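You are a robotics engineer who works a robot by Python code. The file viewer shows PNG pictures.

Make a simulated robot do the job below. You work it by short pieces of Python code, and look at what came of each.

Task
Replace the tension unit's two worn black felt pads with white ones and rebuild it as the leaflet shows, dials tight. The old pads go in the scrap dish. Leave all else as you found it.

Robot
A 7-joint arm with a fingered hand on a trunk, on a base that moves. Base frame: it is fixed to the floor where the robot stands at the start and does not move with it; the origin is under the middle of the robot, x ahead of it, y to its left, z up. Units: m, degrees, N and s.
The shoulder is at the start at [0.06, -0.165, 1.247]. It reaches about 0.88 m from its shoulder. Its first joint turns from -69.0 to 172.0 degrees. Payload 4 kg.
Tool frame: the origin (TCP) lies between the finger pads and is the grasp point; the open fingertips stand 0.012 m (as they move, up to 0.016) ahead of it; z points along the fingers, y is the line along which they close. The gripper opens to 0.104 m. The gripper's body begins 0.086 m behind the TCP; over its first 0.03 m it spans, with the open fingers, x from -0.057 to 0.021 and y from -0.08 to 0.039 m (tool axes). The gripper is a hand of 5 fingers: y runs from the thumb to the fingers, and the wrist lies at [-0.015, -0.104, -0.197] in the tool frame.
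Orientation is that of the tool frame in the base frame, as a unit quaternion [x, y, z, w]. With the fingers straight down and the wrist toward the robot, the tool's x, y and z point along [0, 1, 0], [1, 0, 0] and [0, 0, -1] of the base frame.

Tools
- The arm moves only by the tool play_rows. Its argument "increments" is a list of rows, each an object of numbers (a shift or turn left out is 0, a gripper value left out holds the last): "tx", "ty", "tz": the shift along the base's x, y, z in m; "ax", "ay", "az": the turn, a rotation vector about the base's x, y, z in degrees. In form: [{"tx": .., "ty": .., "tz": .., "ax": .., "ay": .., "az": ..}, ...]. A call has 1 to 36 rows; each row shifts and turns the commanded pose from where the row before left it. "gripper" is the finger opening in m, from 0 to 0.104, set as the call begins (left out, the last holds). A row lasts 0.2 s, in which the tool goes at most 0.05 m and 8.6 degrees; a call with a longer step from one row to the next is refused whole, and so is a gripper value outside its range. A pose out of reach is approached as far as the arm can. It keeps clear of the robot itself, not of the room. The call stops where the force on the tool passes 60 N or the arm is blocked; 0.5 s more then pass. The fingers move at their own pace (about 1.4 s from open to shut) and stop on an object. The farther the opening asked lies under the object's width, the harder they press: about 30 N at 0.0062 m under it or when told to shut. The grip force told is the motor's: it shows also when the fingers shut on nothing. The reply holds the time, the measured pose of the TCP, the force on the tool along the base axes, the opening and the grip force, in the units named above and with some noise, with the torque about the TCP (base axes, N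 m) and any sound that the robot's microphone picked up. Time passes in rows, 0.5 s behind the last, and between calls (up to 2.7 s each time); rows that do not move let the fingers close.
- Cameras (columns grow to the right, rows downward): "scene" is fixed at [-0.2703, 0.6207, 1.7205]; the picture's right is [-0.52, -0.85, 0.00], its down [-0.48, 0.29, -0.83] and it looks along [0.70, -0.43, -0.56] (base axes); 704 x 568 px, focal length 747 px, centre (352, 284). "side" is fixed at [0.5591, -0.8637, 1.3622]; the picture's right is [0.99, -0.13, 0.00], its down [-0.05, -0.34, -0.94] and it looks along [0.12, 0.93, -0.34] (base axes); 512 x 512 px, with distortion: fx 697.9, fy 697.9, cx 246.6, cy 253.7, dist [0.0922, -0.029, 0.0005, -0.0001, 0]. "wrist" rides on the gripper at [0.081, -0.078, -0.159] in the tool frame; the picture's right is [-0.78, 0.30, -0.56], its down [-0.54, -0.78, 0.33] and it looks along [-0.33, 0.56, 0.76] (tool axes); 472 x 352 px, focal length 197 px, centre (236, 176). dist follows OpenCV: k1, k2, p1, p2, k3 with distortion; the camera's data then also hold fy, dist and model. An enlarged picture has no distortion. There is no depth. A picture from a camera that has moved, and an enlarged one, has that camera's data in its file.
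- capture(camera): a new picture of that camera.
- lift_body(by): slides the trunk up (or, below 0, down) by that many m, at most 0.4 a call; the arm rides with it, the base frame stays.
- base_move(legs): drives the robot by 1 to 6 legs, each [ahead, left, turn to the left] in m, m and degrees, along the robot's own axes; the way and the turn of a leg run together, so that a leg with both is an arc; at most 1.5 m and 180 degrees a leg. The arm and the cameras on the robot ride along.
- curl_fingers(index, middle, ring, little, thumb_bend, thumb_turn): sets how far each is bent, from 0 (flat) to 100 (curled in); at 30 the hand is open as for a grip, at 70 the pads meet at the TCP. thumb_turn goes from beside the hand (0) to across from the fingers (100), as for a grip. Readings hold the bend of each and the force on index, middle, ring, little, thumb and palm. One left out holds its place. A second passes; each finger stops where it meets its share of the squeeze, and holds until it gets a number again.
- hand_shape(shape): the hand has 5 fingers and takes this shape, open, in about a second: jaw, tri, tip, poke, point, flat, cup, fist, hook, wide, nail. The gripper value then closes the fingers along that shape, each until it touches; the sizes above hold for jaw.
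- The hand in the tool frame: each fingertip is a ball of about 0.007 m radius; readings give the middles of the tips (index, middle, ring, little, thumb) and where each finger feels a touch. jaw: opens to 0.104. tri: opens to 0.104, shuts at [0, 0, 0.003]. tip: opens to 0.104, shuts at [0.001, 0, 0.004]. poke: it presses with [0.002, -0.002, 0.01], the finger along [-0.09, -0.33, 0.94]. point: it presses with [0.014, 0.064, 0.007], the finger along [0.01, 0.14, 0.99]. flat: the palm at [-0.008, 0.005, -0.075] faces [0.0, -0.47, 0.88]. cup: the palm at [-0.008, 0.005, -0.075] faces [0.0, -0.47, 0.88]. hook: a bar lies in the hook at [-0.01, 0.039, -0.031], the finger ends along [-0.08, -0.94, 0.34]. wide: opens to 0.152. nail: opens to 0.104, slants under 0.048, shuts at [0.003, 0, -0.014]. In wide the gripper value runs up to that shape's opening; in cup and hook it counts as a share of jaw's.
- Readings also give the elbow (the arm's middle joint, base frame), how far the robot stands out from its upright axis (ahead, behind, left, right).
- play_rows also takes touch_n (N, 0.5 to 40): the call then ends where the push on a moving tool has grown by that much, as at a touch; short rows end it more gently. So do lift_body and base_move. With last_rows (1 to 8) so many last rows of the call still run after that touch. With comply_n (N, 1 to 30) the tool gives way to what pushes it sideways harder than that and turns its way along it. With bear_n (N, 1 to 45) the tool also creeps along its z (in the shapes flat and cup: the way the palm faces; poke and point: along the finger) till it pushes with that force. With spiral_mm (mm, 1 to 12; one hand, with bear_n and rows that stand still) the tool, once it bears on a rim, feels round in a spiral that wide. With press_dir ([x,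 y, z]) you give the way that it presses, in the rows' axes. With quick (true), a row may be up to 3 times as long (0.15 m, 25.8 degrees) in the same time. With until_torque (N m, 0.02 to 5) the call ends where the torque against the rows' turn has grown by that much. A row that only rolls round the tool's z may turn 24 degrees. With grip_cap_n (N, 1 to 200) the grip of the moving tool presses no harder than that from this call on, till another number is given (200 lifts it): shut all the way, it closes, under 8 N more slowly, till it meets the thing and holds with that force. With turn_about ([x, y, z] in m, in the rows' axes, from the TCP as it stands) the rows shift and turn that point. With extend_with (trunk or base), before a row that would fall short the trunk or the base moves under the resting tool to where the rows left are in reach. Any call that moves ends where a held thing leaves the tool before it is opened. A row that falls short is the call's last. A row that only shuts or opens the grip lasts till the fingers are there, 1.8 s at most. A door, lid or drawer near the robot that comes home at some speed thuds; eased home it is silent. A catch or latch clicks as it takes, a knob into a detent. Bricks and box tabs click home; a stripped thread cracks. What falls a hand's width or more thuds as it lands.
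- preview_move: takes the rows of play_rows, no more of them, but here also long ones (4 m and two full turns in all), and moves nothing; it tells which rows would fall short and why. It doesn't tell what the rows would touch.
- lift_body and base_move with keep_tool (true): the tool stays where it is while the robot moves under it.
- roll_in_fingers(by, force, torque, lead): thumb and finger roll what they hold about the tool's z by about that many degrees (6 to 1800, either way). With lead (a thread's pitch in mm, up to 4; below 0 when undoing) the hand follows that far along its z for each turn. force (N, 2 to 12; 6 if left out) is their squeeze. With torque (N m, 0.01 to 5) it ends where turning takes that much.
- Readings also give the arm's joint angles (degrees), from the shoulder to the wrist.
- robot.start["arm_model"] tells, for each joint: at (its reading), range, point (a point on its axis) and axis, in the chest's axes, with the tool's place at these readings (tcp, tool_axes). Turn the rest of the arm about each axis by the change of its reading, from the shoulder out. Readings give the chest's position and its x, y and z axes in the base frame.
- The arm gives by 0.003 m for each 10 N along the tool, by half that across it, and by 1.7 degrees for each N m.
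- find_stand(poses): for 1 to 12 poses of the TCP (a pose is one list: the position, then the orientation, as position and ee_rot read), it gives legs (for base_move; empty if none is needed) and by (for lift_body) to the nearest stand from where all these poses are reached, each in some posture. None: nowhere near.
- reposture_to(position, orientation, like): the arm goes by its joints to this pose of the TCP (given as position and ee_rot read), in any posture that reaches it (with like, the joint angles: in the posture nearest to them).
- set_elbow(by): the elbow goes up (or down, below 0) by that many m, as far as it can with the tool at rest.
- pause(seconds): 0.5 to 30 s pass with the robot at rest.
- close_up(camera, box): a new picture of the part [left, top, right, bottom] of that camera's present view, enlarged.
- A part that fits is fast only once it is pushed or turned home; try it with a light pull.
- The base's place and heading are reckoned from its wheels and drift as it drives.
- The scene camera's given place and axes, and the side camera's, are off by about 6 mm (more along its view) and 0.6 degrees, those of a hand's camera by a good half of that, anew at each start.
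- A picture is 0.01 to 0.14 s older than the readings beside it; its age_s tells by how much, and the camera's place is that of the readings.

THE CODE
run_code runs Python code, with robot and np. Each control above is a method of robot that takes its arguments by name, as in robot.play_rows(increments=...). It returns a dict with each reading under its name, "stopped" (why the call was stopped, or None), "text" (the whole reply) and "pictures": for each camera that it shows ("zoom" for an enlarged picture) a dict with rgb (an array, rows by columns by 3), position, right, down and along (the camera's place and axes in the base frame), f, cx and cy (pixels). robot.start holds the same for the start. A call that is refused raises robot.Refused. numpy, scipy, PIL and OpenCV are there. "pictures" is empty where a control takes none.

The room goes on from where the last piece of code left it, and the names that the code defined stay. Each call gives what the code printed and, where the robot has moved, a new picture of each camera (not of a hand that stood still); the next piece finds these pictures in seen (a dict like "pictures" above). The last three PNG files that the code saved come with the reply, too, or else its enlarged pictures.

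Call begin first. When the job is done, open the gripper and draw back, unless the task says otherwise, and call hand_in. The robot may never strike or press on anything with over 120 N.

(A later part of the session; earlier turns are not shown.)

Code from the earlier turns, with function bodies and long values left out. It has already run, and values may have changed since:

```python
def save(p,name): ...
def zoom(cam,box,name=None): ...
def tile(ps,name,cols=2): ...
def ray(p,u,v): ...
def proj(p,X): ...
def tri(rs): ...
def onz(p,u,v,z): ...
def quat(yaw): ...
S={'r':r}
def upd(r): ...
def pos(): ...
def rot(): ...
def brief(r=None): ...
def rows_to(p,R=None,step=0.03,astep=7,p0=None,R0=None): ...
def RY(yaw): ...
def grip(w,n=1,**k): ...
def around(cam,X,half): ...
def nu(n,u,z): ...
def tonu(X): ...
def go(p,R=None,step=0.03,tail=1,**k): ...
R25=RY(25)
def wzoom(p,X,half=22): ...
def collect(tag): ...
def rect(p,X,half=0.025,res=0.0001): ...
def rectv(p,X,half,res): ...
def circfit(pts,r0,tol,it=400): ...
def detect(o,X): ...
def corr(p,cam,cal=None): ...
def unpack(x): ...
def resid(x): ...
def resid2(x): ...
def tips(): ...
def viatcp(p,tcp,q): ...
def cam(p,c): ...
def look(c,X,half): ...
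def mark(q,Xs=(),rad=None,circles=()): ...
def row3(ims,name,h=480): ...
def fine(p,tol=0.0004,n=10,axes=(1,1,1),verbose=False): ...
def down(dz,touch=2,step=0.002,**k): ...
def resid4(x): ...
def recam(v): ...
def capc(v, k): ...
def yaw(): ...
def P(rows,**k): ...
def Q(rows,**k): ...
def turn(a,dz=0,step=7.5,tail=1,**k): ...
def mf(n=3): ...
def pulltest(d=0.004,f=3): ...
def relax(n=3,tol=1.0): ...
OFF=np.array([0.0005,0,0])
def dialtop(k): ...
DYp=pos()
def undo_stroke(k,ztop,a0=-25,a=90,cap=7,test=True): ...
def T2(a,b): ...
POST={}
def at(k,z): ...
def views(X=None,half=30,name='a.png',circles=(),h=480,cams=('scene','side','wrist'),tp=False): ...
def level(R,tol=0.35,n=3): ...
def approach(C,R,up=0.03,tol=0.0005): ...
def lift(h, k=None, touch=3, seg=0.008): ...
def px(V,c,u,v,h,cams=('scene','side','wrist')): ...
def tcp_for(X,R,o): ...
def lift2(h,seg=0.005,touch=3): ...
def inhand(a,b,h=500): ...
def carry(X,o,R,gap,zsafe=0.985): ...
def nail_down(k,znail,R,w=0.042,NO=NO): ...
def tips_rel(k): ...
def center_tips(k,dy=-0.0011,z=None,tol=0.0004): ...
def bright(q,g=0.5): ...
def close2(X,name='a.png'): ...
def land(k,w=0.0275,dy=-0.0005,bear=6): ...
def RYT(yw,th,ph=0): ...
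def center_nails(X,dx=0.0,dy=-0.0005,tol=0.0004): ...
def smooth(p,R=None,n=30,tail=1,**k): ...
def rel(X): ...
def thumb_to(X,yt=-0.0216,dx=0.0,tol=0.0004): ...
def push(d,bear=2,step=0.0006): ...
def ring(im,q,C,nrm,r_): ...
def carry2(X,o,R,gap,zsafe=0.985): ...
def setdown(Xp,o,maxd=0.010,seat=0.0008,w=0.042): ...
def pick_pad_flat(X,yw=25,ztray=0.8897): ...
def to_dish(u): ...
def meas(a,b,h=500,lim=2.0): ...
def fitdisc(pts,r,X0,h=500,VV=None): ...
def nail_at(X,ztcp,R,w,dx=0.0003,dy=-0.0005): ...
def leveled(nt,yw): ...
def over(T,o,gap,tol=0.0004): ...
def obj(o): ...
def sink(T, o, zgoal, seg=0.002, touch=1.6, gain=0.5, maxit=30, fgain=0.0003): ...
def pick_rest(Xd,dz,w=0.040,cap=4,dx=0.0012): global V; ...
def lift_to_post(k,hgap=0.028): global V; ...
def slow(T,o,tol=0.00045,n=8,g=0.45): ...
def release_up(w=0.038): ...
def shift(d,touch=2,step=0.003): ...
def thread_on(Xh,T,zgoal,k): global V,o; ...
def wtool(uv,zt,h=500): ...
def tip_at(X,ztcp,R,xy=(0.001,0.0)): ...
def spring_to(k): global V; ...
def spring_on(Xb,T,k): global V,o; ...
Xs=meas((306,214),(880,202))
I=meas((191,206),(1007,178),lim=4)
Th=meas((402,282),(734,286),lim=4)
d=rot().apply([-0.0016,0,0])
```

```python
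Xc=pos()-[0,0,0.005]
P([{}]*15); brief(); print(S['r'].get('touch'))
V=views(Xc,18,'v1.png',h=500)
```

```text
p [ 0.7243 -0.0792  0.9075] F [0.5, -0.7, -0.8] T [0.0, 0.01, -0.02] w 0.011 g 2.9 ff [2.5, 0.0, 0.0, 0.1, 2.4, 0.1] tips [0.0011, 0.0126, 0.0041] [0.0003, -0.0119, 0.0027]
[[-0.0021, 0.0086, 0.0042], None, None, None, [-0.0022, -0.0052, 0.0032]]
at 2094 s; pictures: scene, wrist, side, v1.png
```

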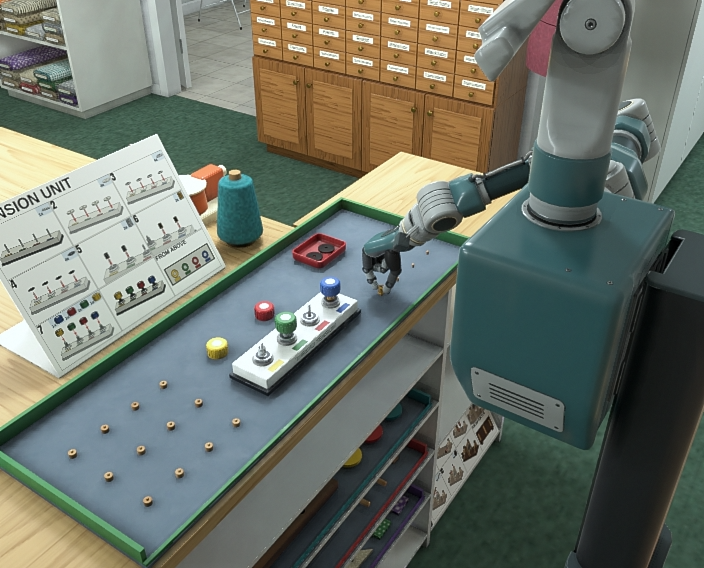

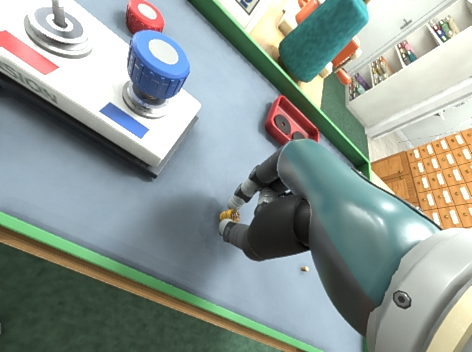

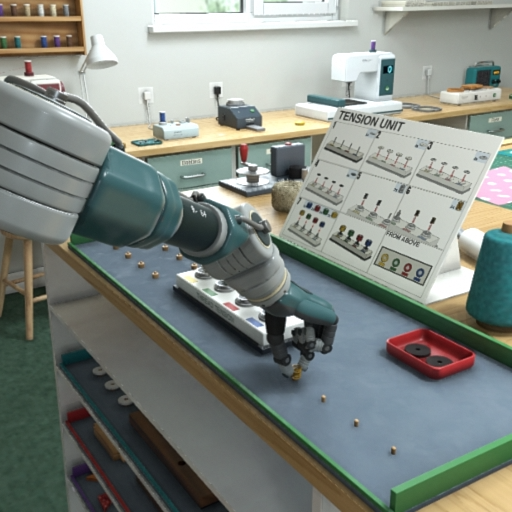

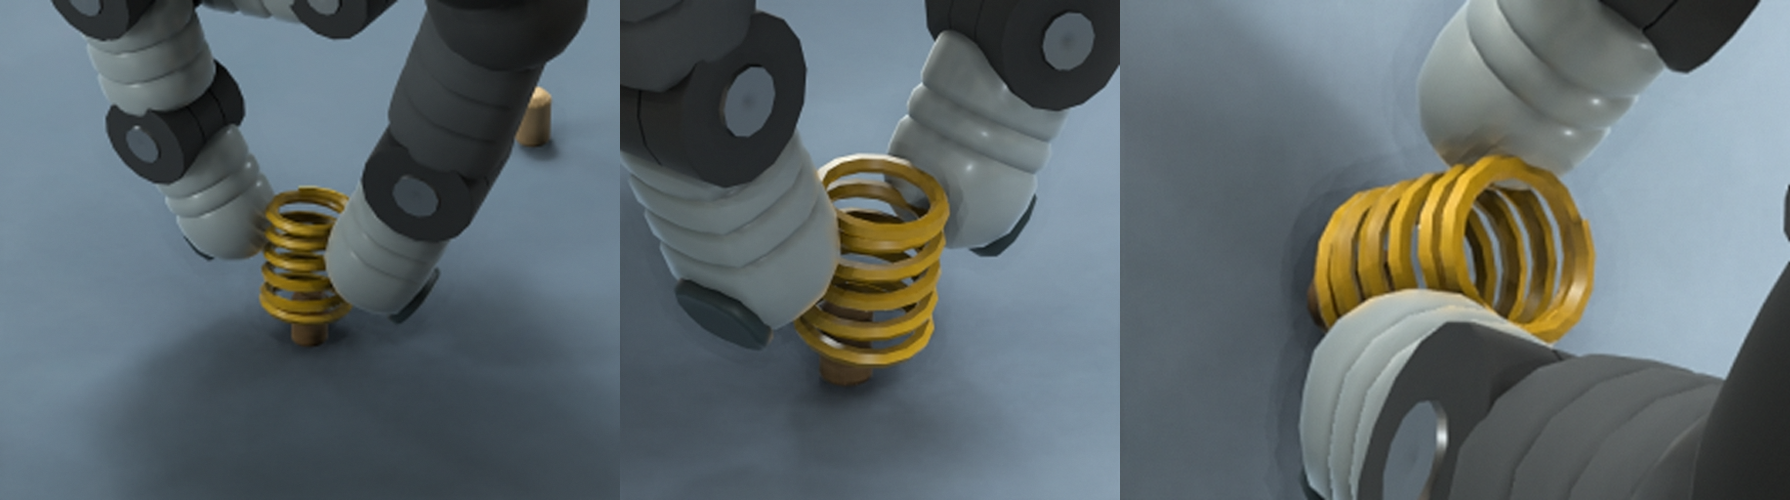

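```python
P([{'tz':0.0015}]*6+[{'tz':0.004}]*2); brief()
spring_to('R')
```

```text
p [ 0.7242 -0.078   0.9233] F [-0.5, 0.5, 0.1] T [-0.01, -0.01, 0.0] w 0.011 g 2.9 ff [2.2, 0.1, 0.0, 0.0, 2.2, 0.1] tips [0.0011, 0.0126, 0.0041] [0.0003, -0.0119, 0.0027]
p [0.686  0.1029 0.9822] F [-0.3, -0.1, -1.0] T [0.02, -0.01, 0.01] w 0.011 g 3.7 ff [2.1, 0.0, 0.0, 0.0, 2.1, 0.1] tips [0.0008, 0.0124, 0.004] [0.0003, -0.0119, 0.0027]
[0.5418, -0.2642, 1.2243]
at 2106 s; pictures: scene, wrist, side, v1.png
```

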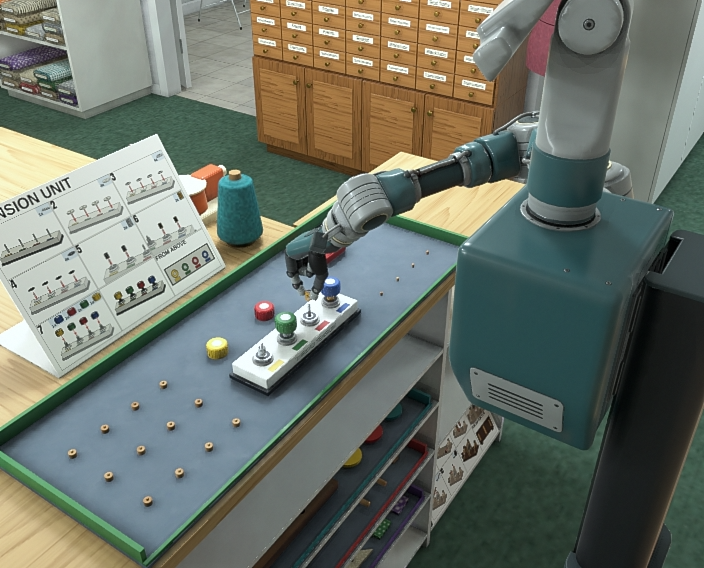

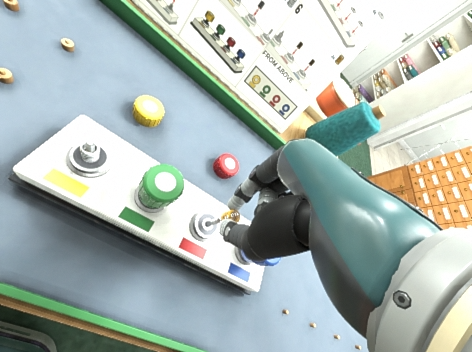

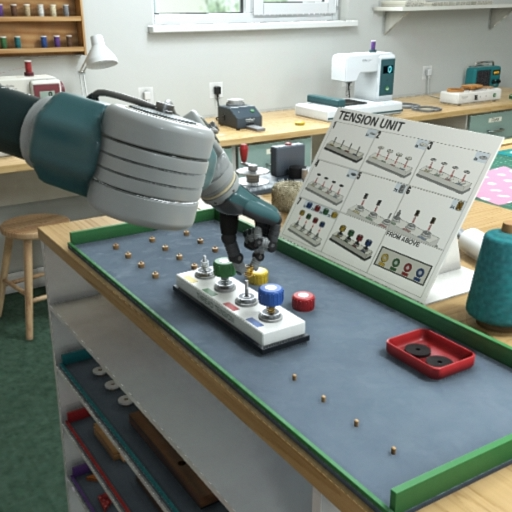

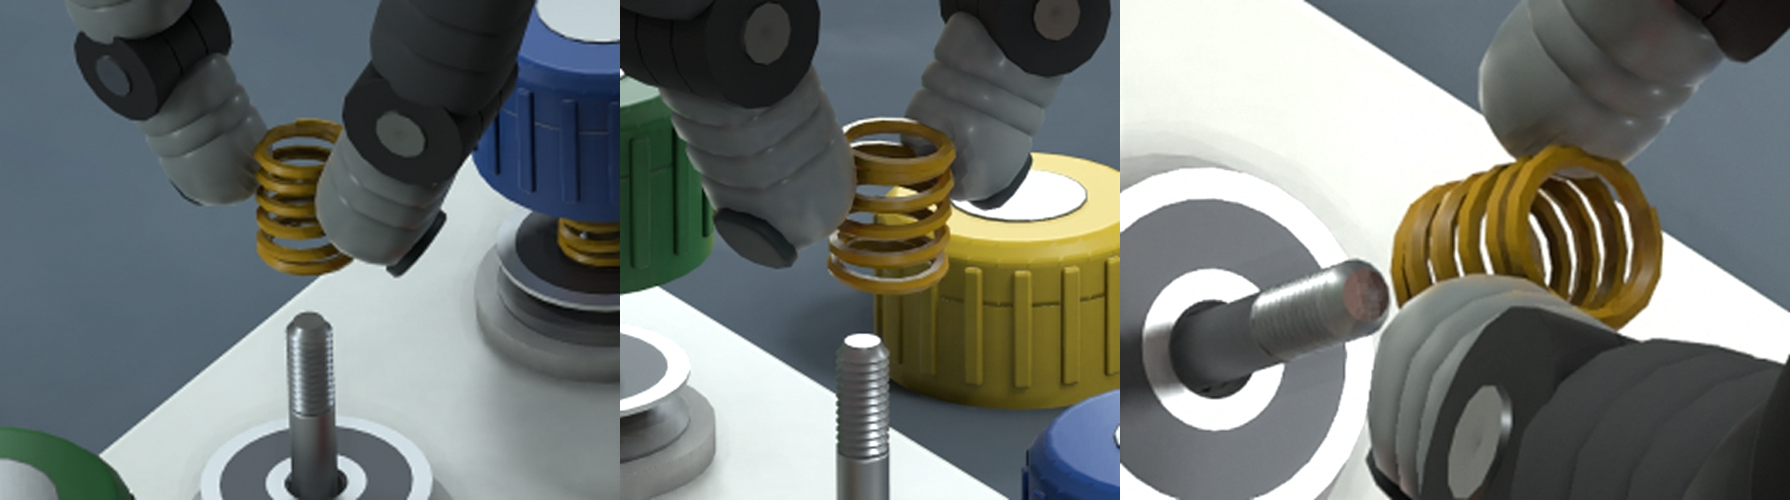

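```python
T=meas((310,320),(862,340)); POST['R']=T
Xb=meas((306,246),(888,267),lim=3); Xt=meas((304,147),(896,141),lim=3); print((Xb-T)*1000,(Xt-Xb)*1000)
e=T-Xb-0.3*np.r_[(Xt-Xb)[:2],0]
shift([e[0],e[1],e[2]+0.0035])
V=views(T+[0,0,0.008],18,'v1.png',h=500)
```

```text
X [0.6863 0.1037 0.9593] err 0.04
X [0.6891 0.1022 0.9685] err 0.36
X [0.6897 0.1015 0.9832] err 0.02
[ 2.7583 -1.511   9.1448] [ 0.6845 -0.6716 14.7671]
at 2107 s; pictures: scene, wrist, side, v1.png
```

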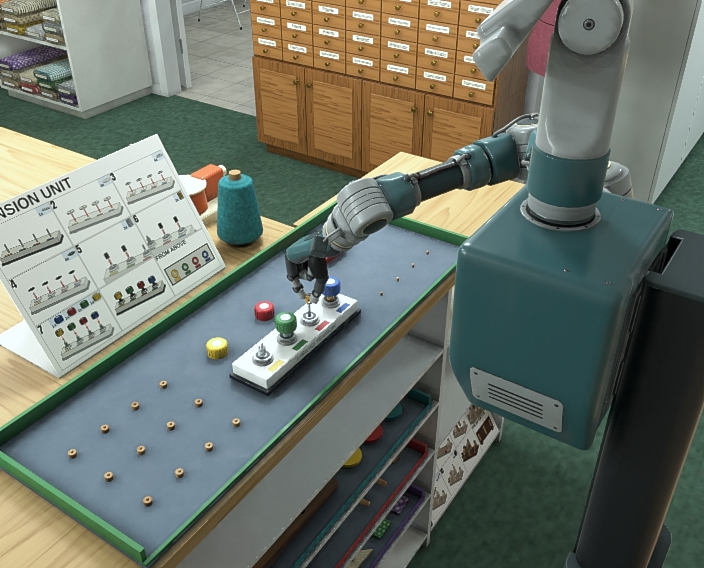

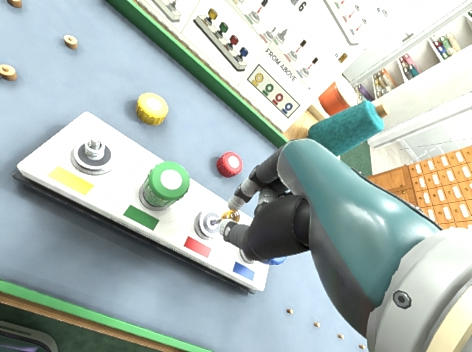

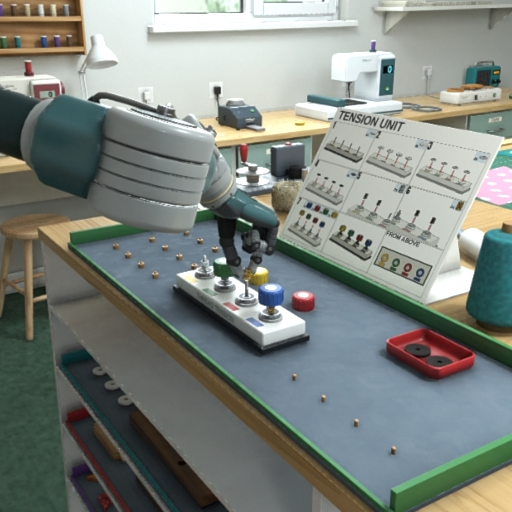

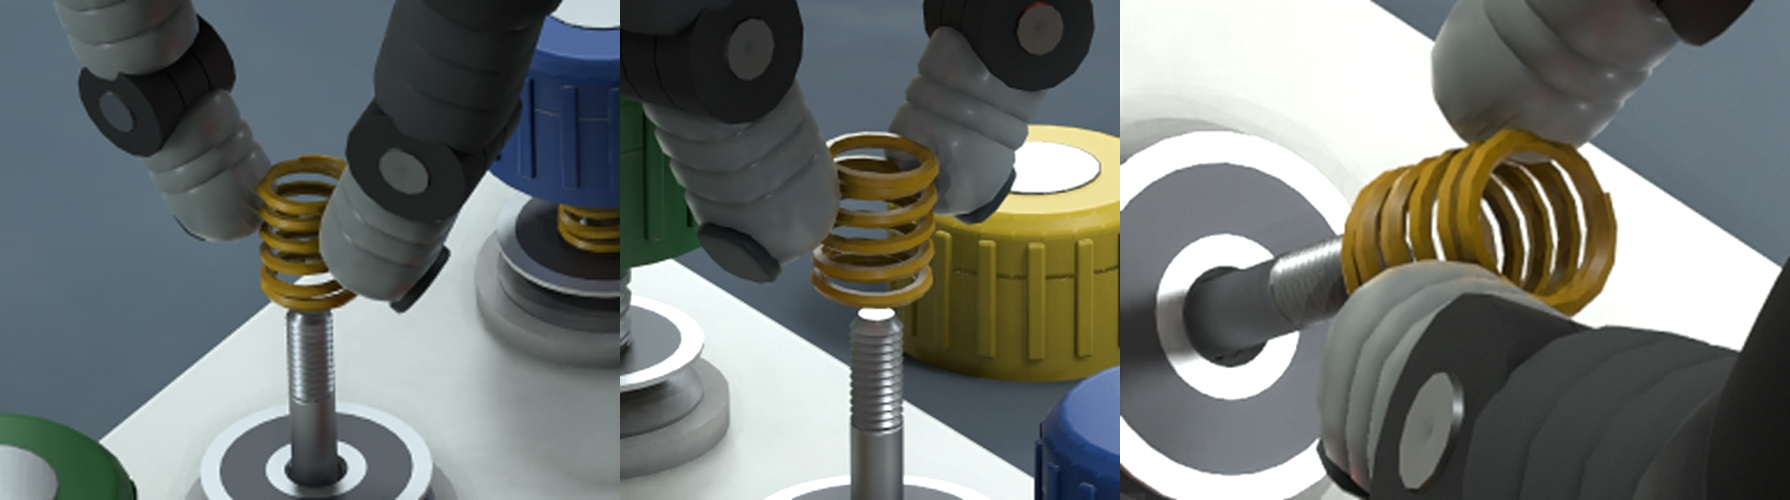

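```python
Xb=meas((310,282),(873,281),lim=3); print((Xb-T)*1000)
o=rot().inv().apply(Xb-pos())
ok=sink(T,o,T[2]-0.005,gain=0,fgain=0.0004); print(ok)
V=views(T,18,'v0.png',h=400)
if ok: ok=sink(T,o,0.9345,seg=0.004,gain=0.0,fgain=0.0004); print(ok)
brief(); print(obj(o))
V=views(at('R',0.942),22,'v1.png',h=500)
```

```text
X [0.686  0.1036 0.9631] err 0.18
[-0.2542 -0.0673  3.8165]
[-1.1 -1.9  0.6] [-0.2 -0.   0. ]  | [-0.9 -2.1 -1.8] [0.  0.  0.2]  | [-0.6 -1.2 -3.6] [ 0.2 -0.2 -0.3]  | [ 0.2 -1.2 -4.8] [ 0.1 -0.3 -0.1]  | True
[-1.  -0.9 -8.1] [-0.3 -0.2 -0.4]  | [ -0.2  -1.2 -12.3] [-0.1  0.   0.2]  | [ -1.8  -1.1 -15.8] [0.6 0.  0.2]  | [ -1.   -2.1 -21.2] [0.4 0.2 0.1]  | [ -1.1   0.1 -24.6] [-0.  -0.2 -0. ]  | True
p [0.6841 0.1057 0.9489] F [0.2, -0.4, 0.9] T [0.02, -0.01, 0.0] w 0.011 g 3.2 ff [2.1, 0.0, 0.0, 0.0, 2.1, 0.0] tips [0.0008, 0.0124, 0.004] [0.0, -0.011, 0.0026]
[0.6852 0.1038 0.9347]
at 2124 s; pictures: scene, wrist, side, v0.png, v1.png
```

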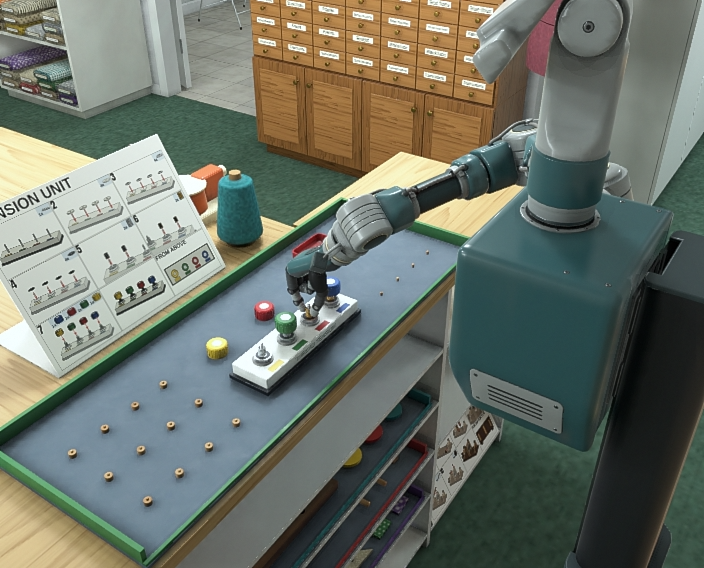

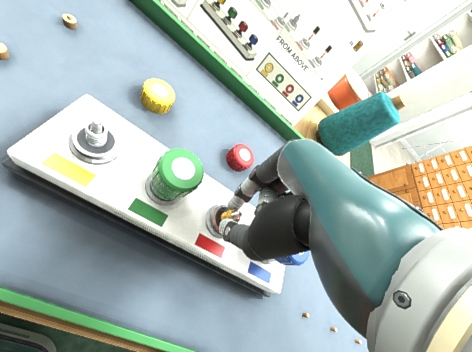

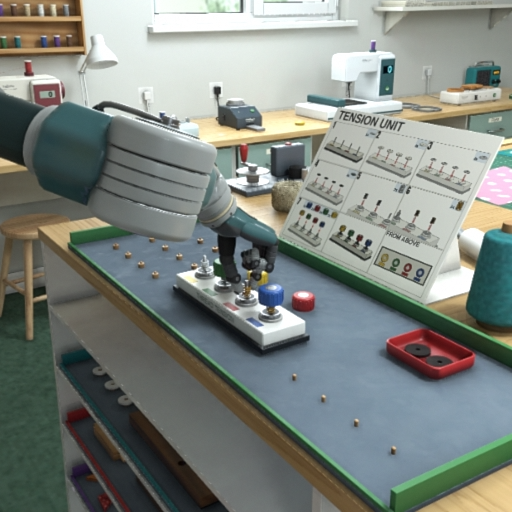

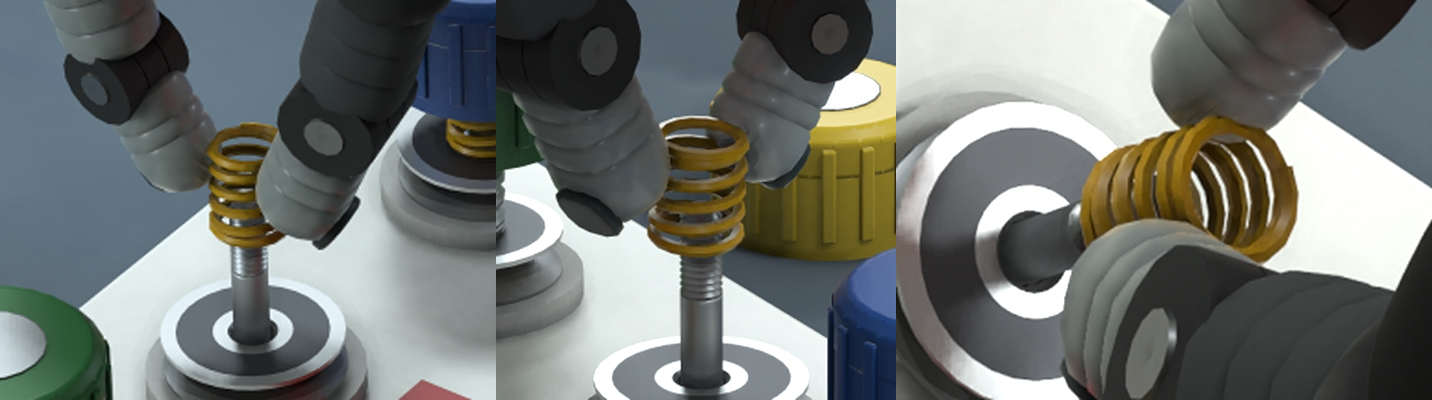

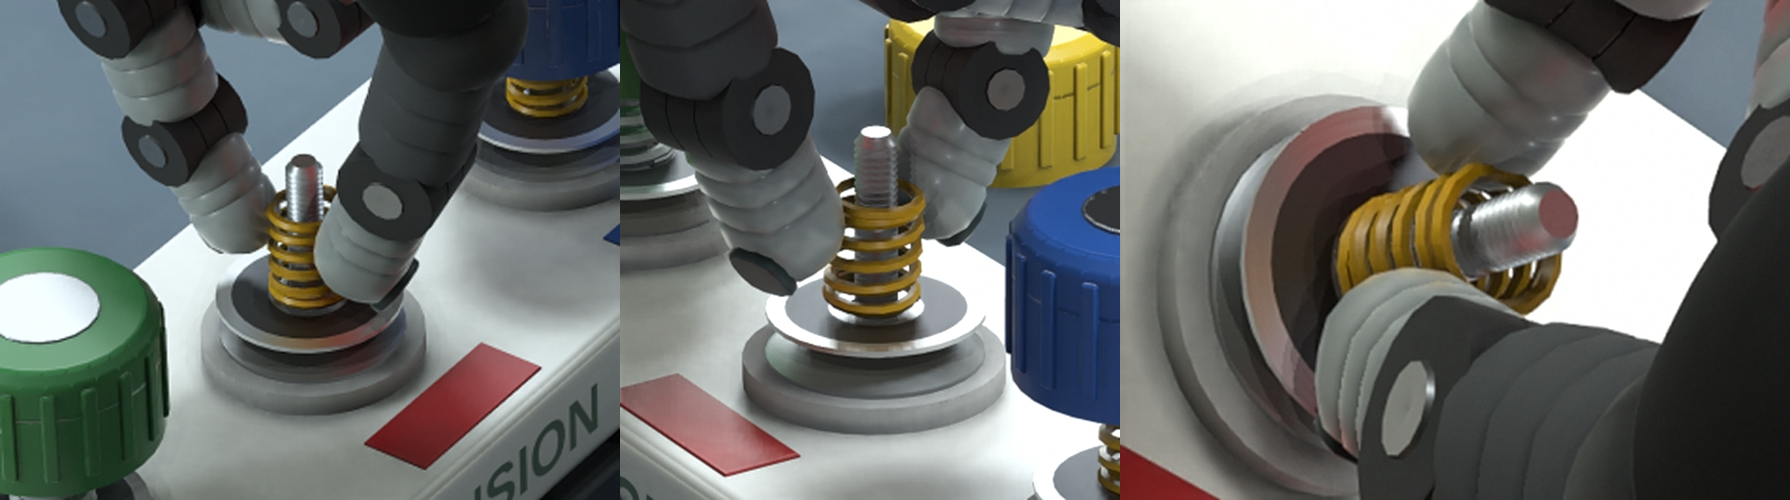

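```python
r=down(0.0008,1.6,0.0004); grip(0.028,3); brief()
r=P([{'tz':0.003}]*10,touch_n=2.5); assert not r['stopped']
smooth(np.r_[pos()[:2],1.01],n=6,tail=0); grip(0.05)
smooth(np.r_[DYp[:2],1.01],R25,n=18,tail=0); smooth(np.r_[DYp[:2],0.965],R25,n=10); print(S['r']['elbow'],S['r']['joint angles'],S['r']["joints allow a turn about the tool's z of"])
Vy=views(at('R',0.942),22,'v2.png',h=450,cams=('scene','side'))
V=views(np.r_[DYp[:2],0.905],24,'v1.png',h=500)
```

```text
p [0.6836 0.1046 0.9484] F [0.5, 0.5, -0.2] T [0.01, -0.02, 0.01] w 0.0271 g 0.1 ff [0.0, 0.0, 0.0, 0.1, 0.0, 0.0] tips [0.0003, 0.0211, 0.0037] [0.0, -0.0222, 0.003]
[0.5953, -0.1083, 1.1996] [73.3, 32.2, -88.1, 93.7, 40.2, -67.7, 69.5] [130.0, -130.0]
at 2138 s; pictures: scene, wrist, side, v2.png, v1.png
```

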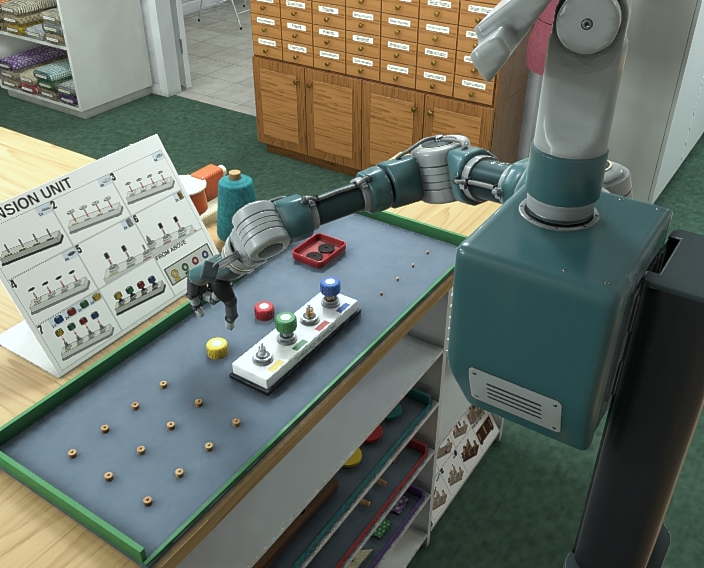

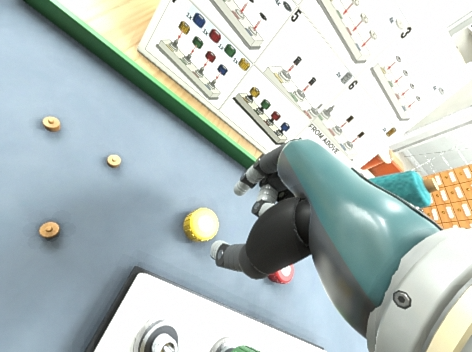

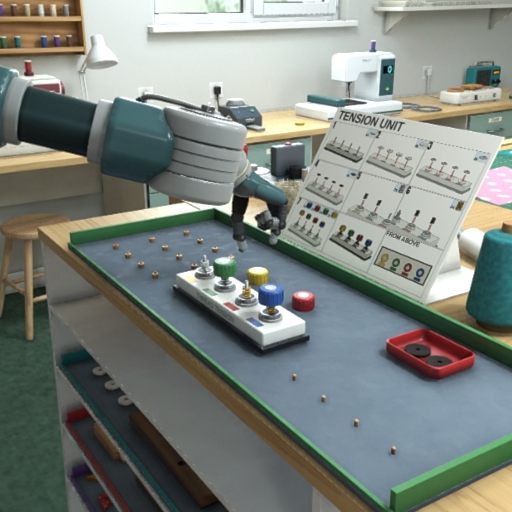

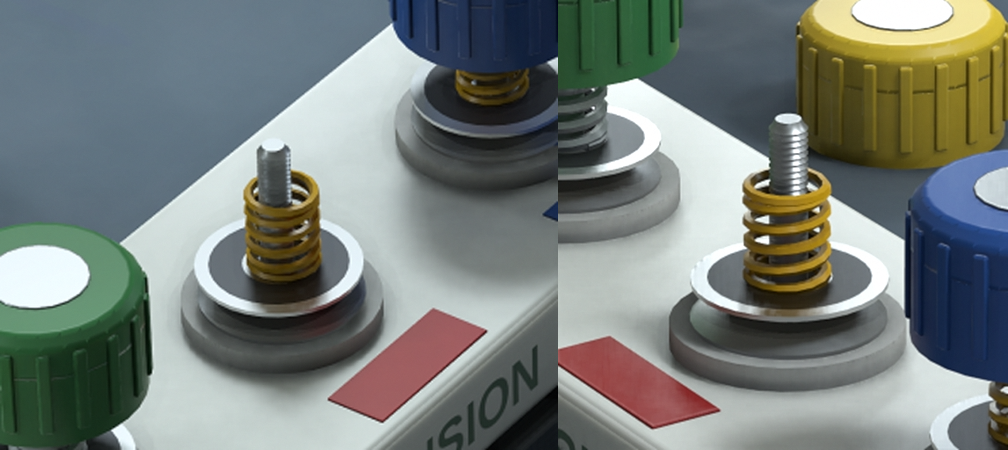

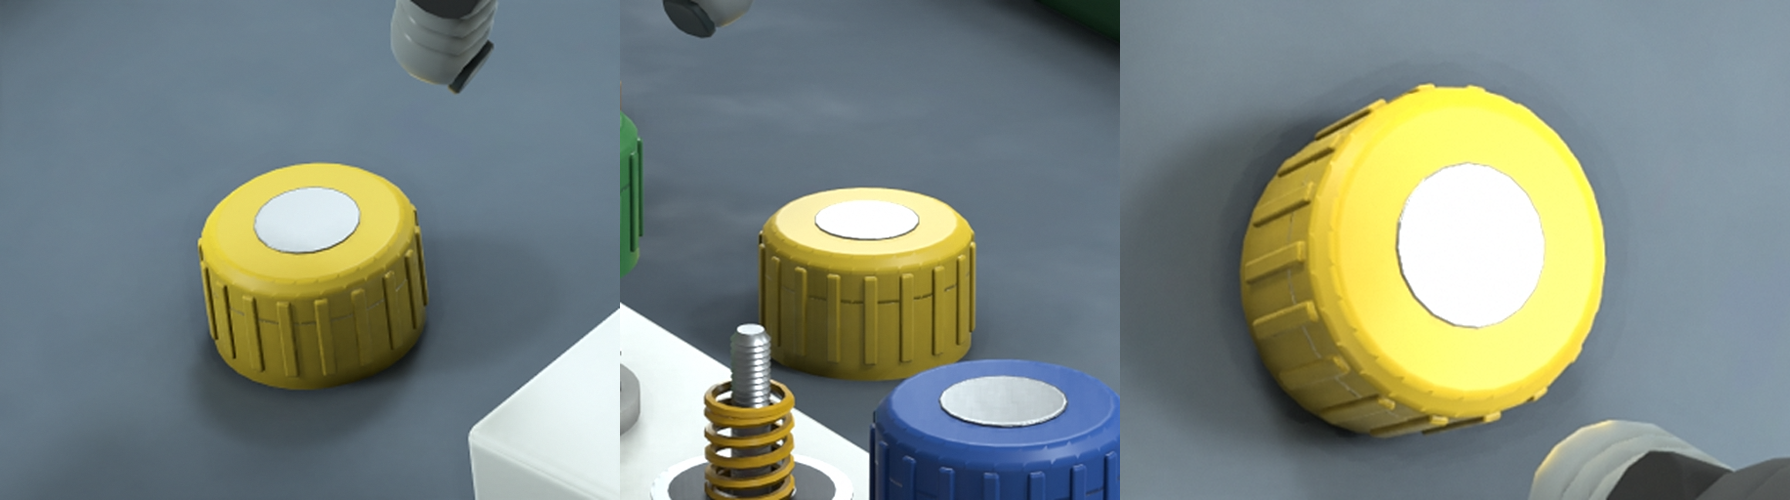

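```python
XY=meas((307,219),(867,219)); print(OFF)
grip(0.048)
ok=tip_at(XY,XY[2]-0.0068,R25,xy=(0.0003,0))
V=views(XY-[0,0,0.008],28,'v1.png',h=500); print(rel(XY))
```

```text
X [0.731  0.2662 0.9118] err 1.16
[0.0005 0.     0.    ]
pos err [ 0.7 -0.9 -0. ] None
[array([-1.2, 30.6, 10.1]), array([ -1.6, -31.8,   9.2])]
at 2145 s; pictures: scene, wrist, side, v1.png
```

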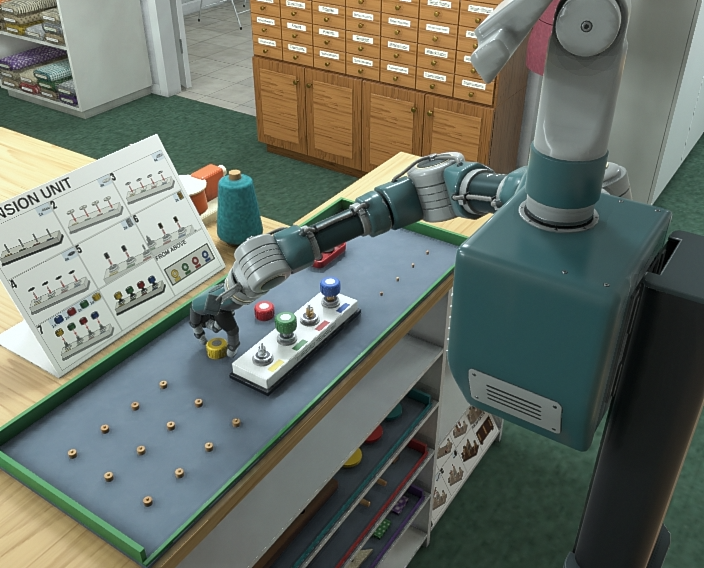

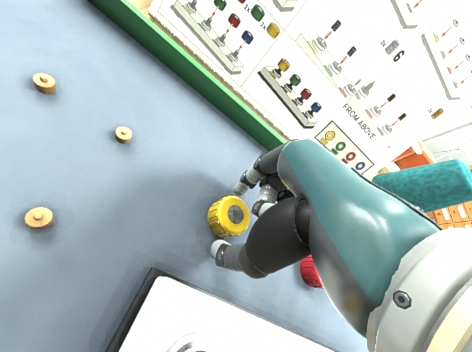

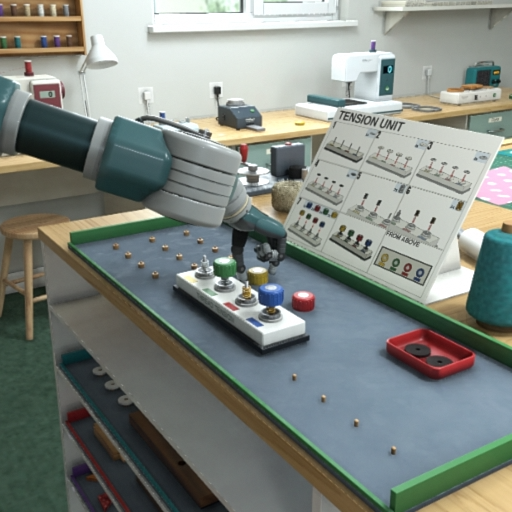

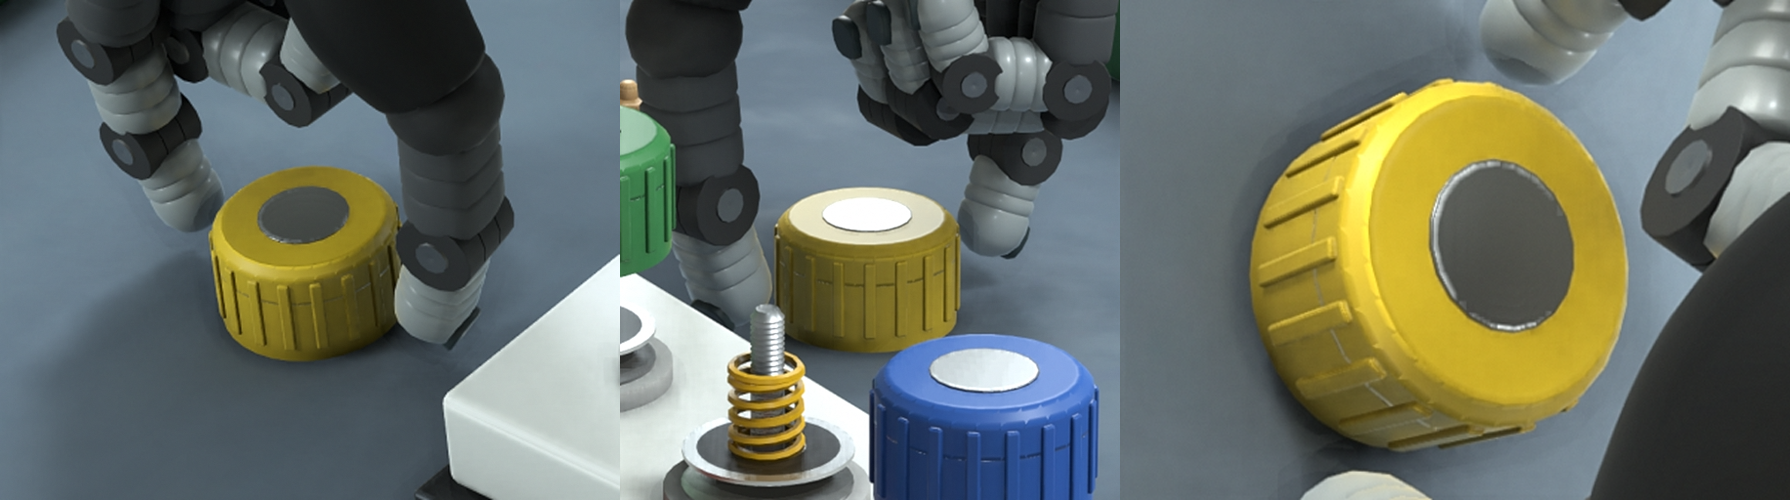

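```python
q=wtool((1504,246),-0.0068)
d=rot().apply([0.0007,0.0004,0]); P([{'tx':d[0]/2,'ty':d[1]/2}]*2+[{}])
r=P([{}]*8,gripper=0.0,grip_cap_n=7); brief(); print(S['r'].get('touch'))
P([{'tz':0.0015}]*4+[{'tz':0.004}]*6+[{}]); brief()
V=views(pos()-[0,0,0.002],24,'v1.png',h=500)
```

```text
wrist tool [ 0.59 -1.29 -6.8 ]
p [0.7302 0.2667 0.9035] F [0.5, -0.6, 0.5] T [0.0, 0.01, 0.0] w 0.0287 g 6.9 ff [7.0, 0.0, 0.0, 0.0, 7.2, 0.0] tips [0.0001, 0.0219, 0.004] [0.0006, -0.0247, 0.0037]
[[0.0, 0.0171, 0.0024], None, None, None, [0.0004, -0.0187, 0.0027]]
p [0.7305 0.2674 0.9331] F [0.0, 0.1, -0.1] T [-0.03, 0.01, 0.0] w 0.0287 g 7.4 ff [6.7, 0.1, 0.0, 0.0, 6.9, 0.1] tips [0.0001, 0.0219, 0.004] [0.0015, -0.0242, 0.003]
at 2151 s; pictures: scene, wrist, side, v1.png
```

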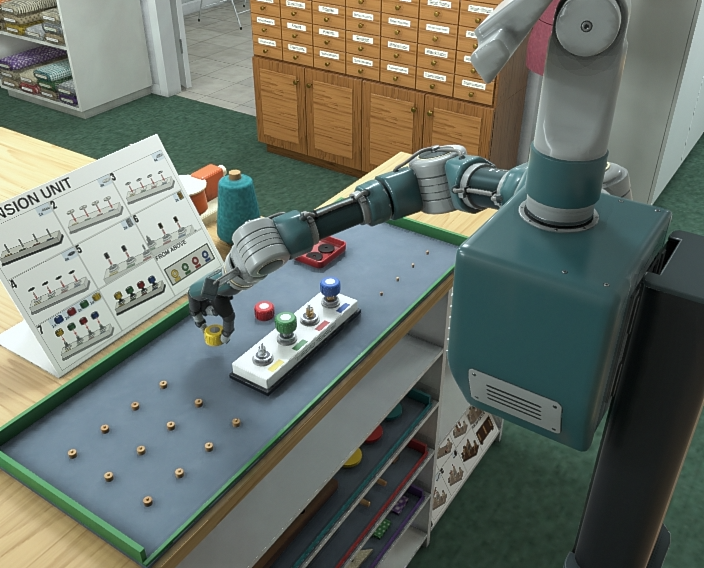

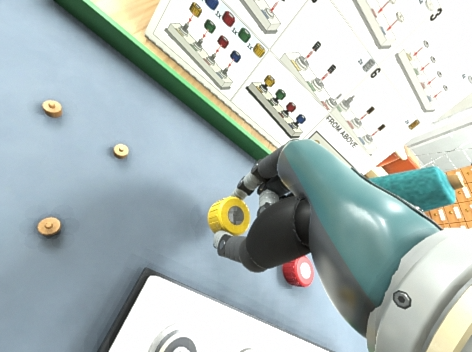

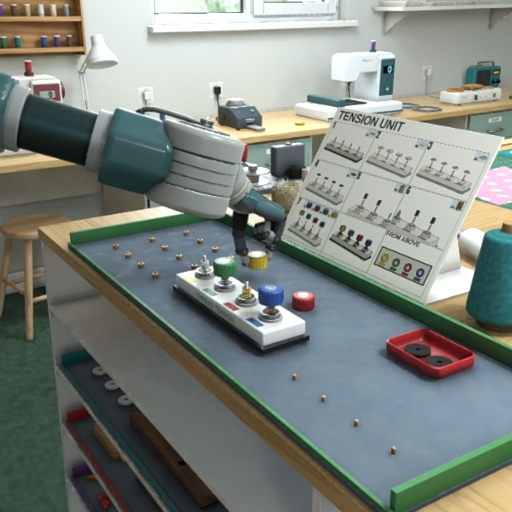

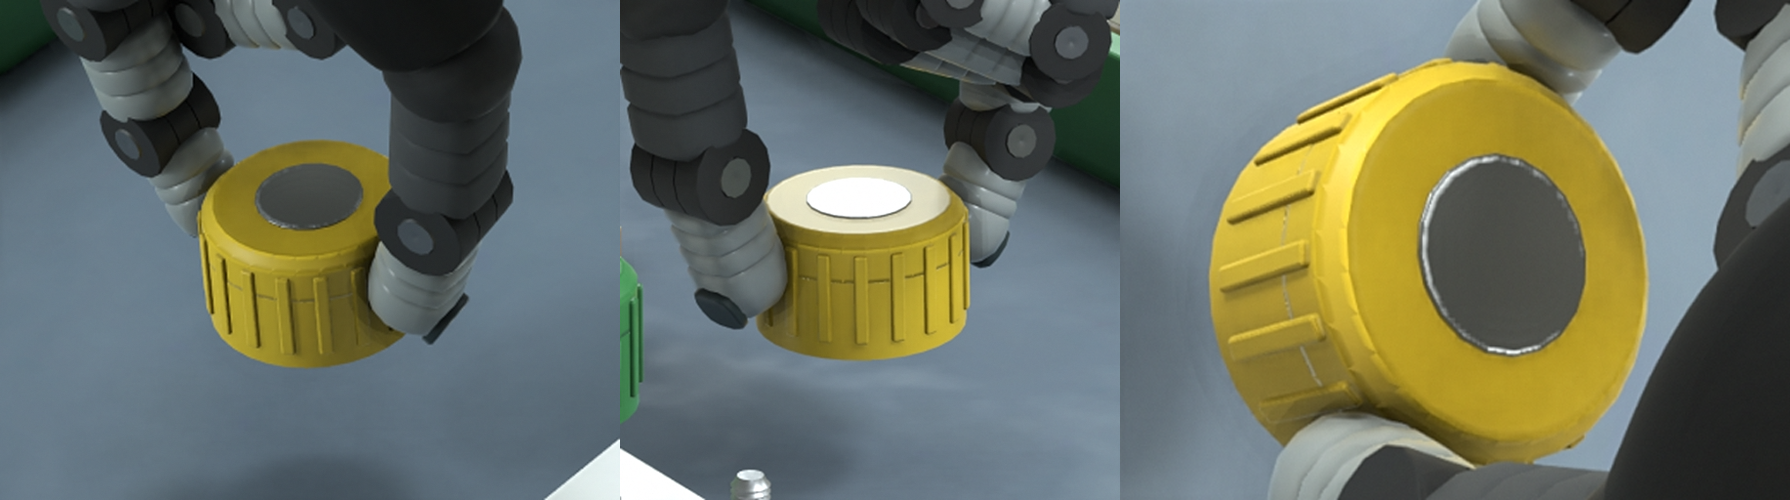

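```python
def dial_to(k):
    global V
    smooth(np.r_[pos()[:2],1.008],n=12,tail=0)
    C=tcp_for(POST[k]+[0,0,0.022],R25,[0.0003,0,0])
    smooth(np.r_[C[:2],1.008],R25,n=14,tail=0)
    if S['r']['elbow'][2]<1.24: upd(robot.set_elbow(by=1.27-S['r']['elbow'][2]))
    smooth(C,R25,n=8); level(R25); brief(); print(S['r']['elbow'])
    V=views(POST[k]+[0,0,0.012],24,'v1.png',h=500)
dial_to('Y')
```

```text
p [0.633  0.2245 0.9808] F [-0.3, -0.1, -0.8] T [-0.01, -0.01, 0.0] w 0.0289 g 7.1 ff [7.0, 0.0, 0.0, 0.1, 7.1, 0.0] tips [0.0004, 0.0204, 0.0043] [-0.0001, -0.0234, 0.0032]
[0.6, -0.1386, 1.25]
at 2160 s; pictures: scene, wrist, side, v1.png
```

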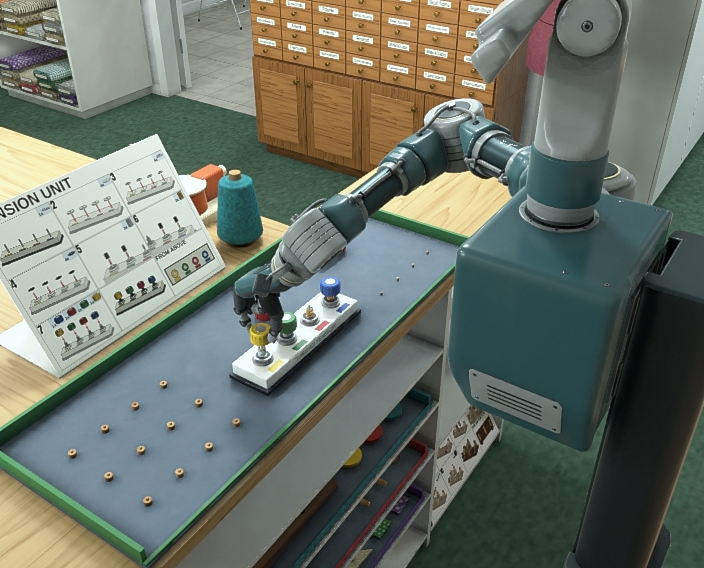

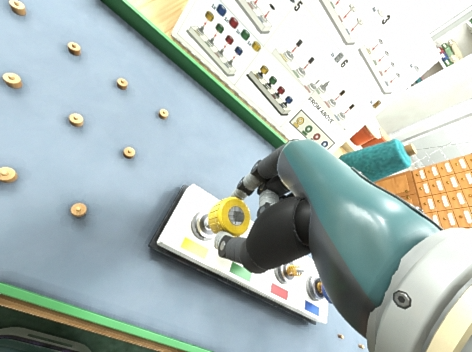

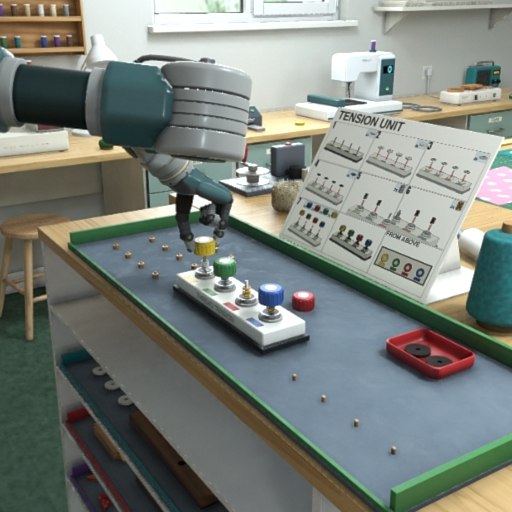

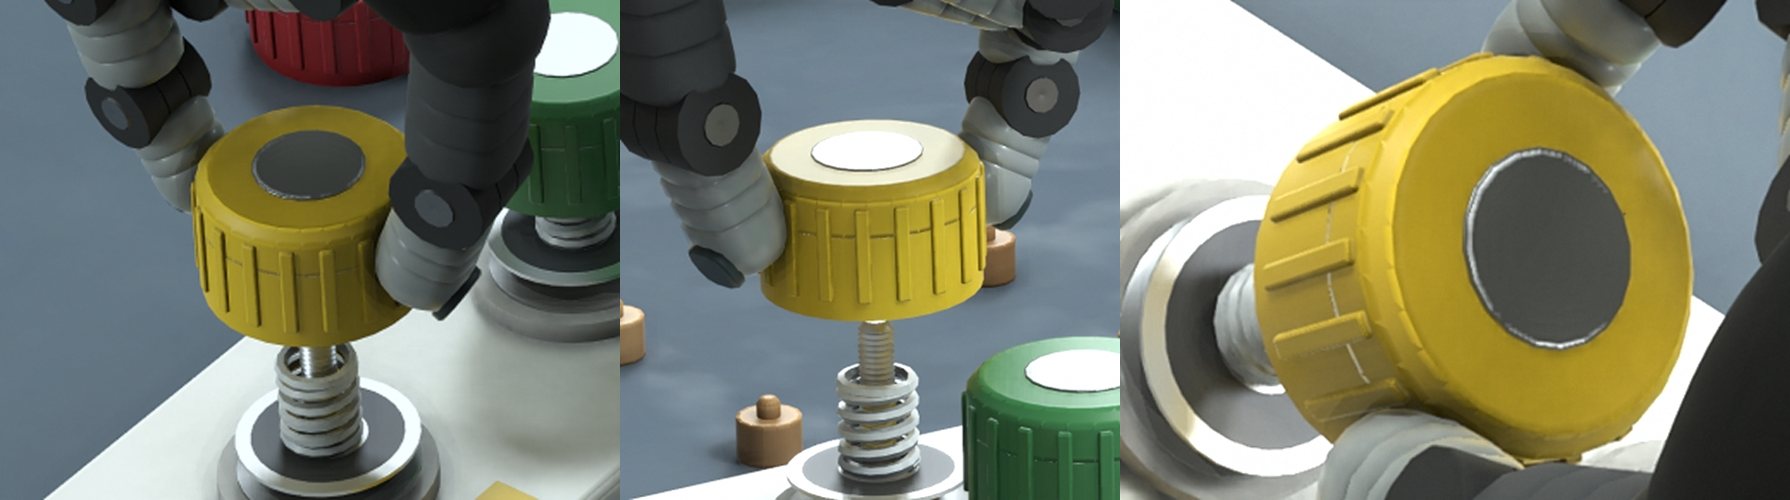

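```python
T=POST['Y']
Xt=meas((308,164),(867,151)); print((Xt-T)*1000)
for rr in (0.0175,0.018):
    c,n=fitdisc({'scene':[(206,300),(225,324),(260,340),(305,346),(350,341),(390,322)],'side':[(762,290),(790,309),(830,318),(870,320),(920,315),(960,303),(983,284)]},rr,Xt-[0,0,0.023])
    print((c-T)*1000,(Xt-c)*1000)
```

```text
X [0.6329 0.2235 0.9878] err 0.26
[-0.5393 -1.1565 28.9163]
centre [0.6333 0.2242 0.9653] tool [-0.41  0.15 15.5 ] n [-0.001 -0.003  1.   ] tilt 0.2 n tool [-0.003 -0.004 -1.   ] rms 0.12 wshift [0. 0.]
[-0.1818 -0.5423  6.3946] [-0.3575 -0.6141 22.5217]
centre [0.6333 0.224  0.9657] tool [-0.57  0.06 15.07] n [-0.004 -0.009  1.   ] tilt 0.6 n tool [-0.008 -0.009 -1.   ] rms 0.09 wshift [0. 0.]
[-0.2027 -0.7212  6.8276] [-0.3366 -0.4353 22.0887]
at 2160 s; pictures: none, as the robot has not moved
```

```python
o=rot().inv().apply(Xt-pos())
shift([0.0003,0.0007,-0.0048])
V=views(T+[0,0,0.010],24,'v0.png',h=500)
ok=sink(T,o,0.9735,gain=0,fgain=0.0004,touch=1.8); print(ok); brief(); print(obj(o))
V=views(T+[0,0,0.003],24,'v1.png',h=500)
```

```text
[ 0.5 -0.6 22.1] [ 0.2 -0.1 -0.1]  | [ 1.1 -0.9 19.4] [-0.3 -0.1 -0.3]  | [-0.1  0.5 18.8] [-0.2  0.1 -0.2]  | [ 0.3 -0.8 16.4] [ 0.5  0.  -0.9] S | [-0.9  0.7 16. ] [ 1.2 -1.8 -0.5] S | [-1.   0.9 15.7] [-1.  -0.6  0.9]  | [-1.   1.1 15.6] [1.2 0.5 1. ] S | False
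p [0.6326 0.2258 0.9675] F [1.6, 1.2, 0.8] T [-0.01, 0.0, 0.03] w 0.0285 g 7.2 ff [8.2, 0.1, 0.0, 0.0, 6.5, 0.0] tips [0.0002, 0.021, 0.0044] [-0.0001, -0.0227, 0.0034]
[0.6325 0.2248 0.9745]
at 2174 s; pictures: scene, wrist, side, v0.png, v1.png
```

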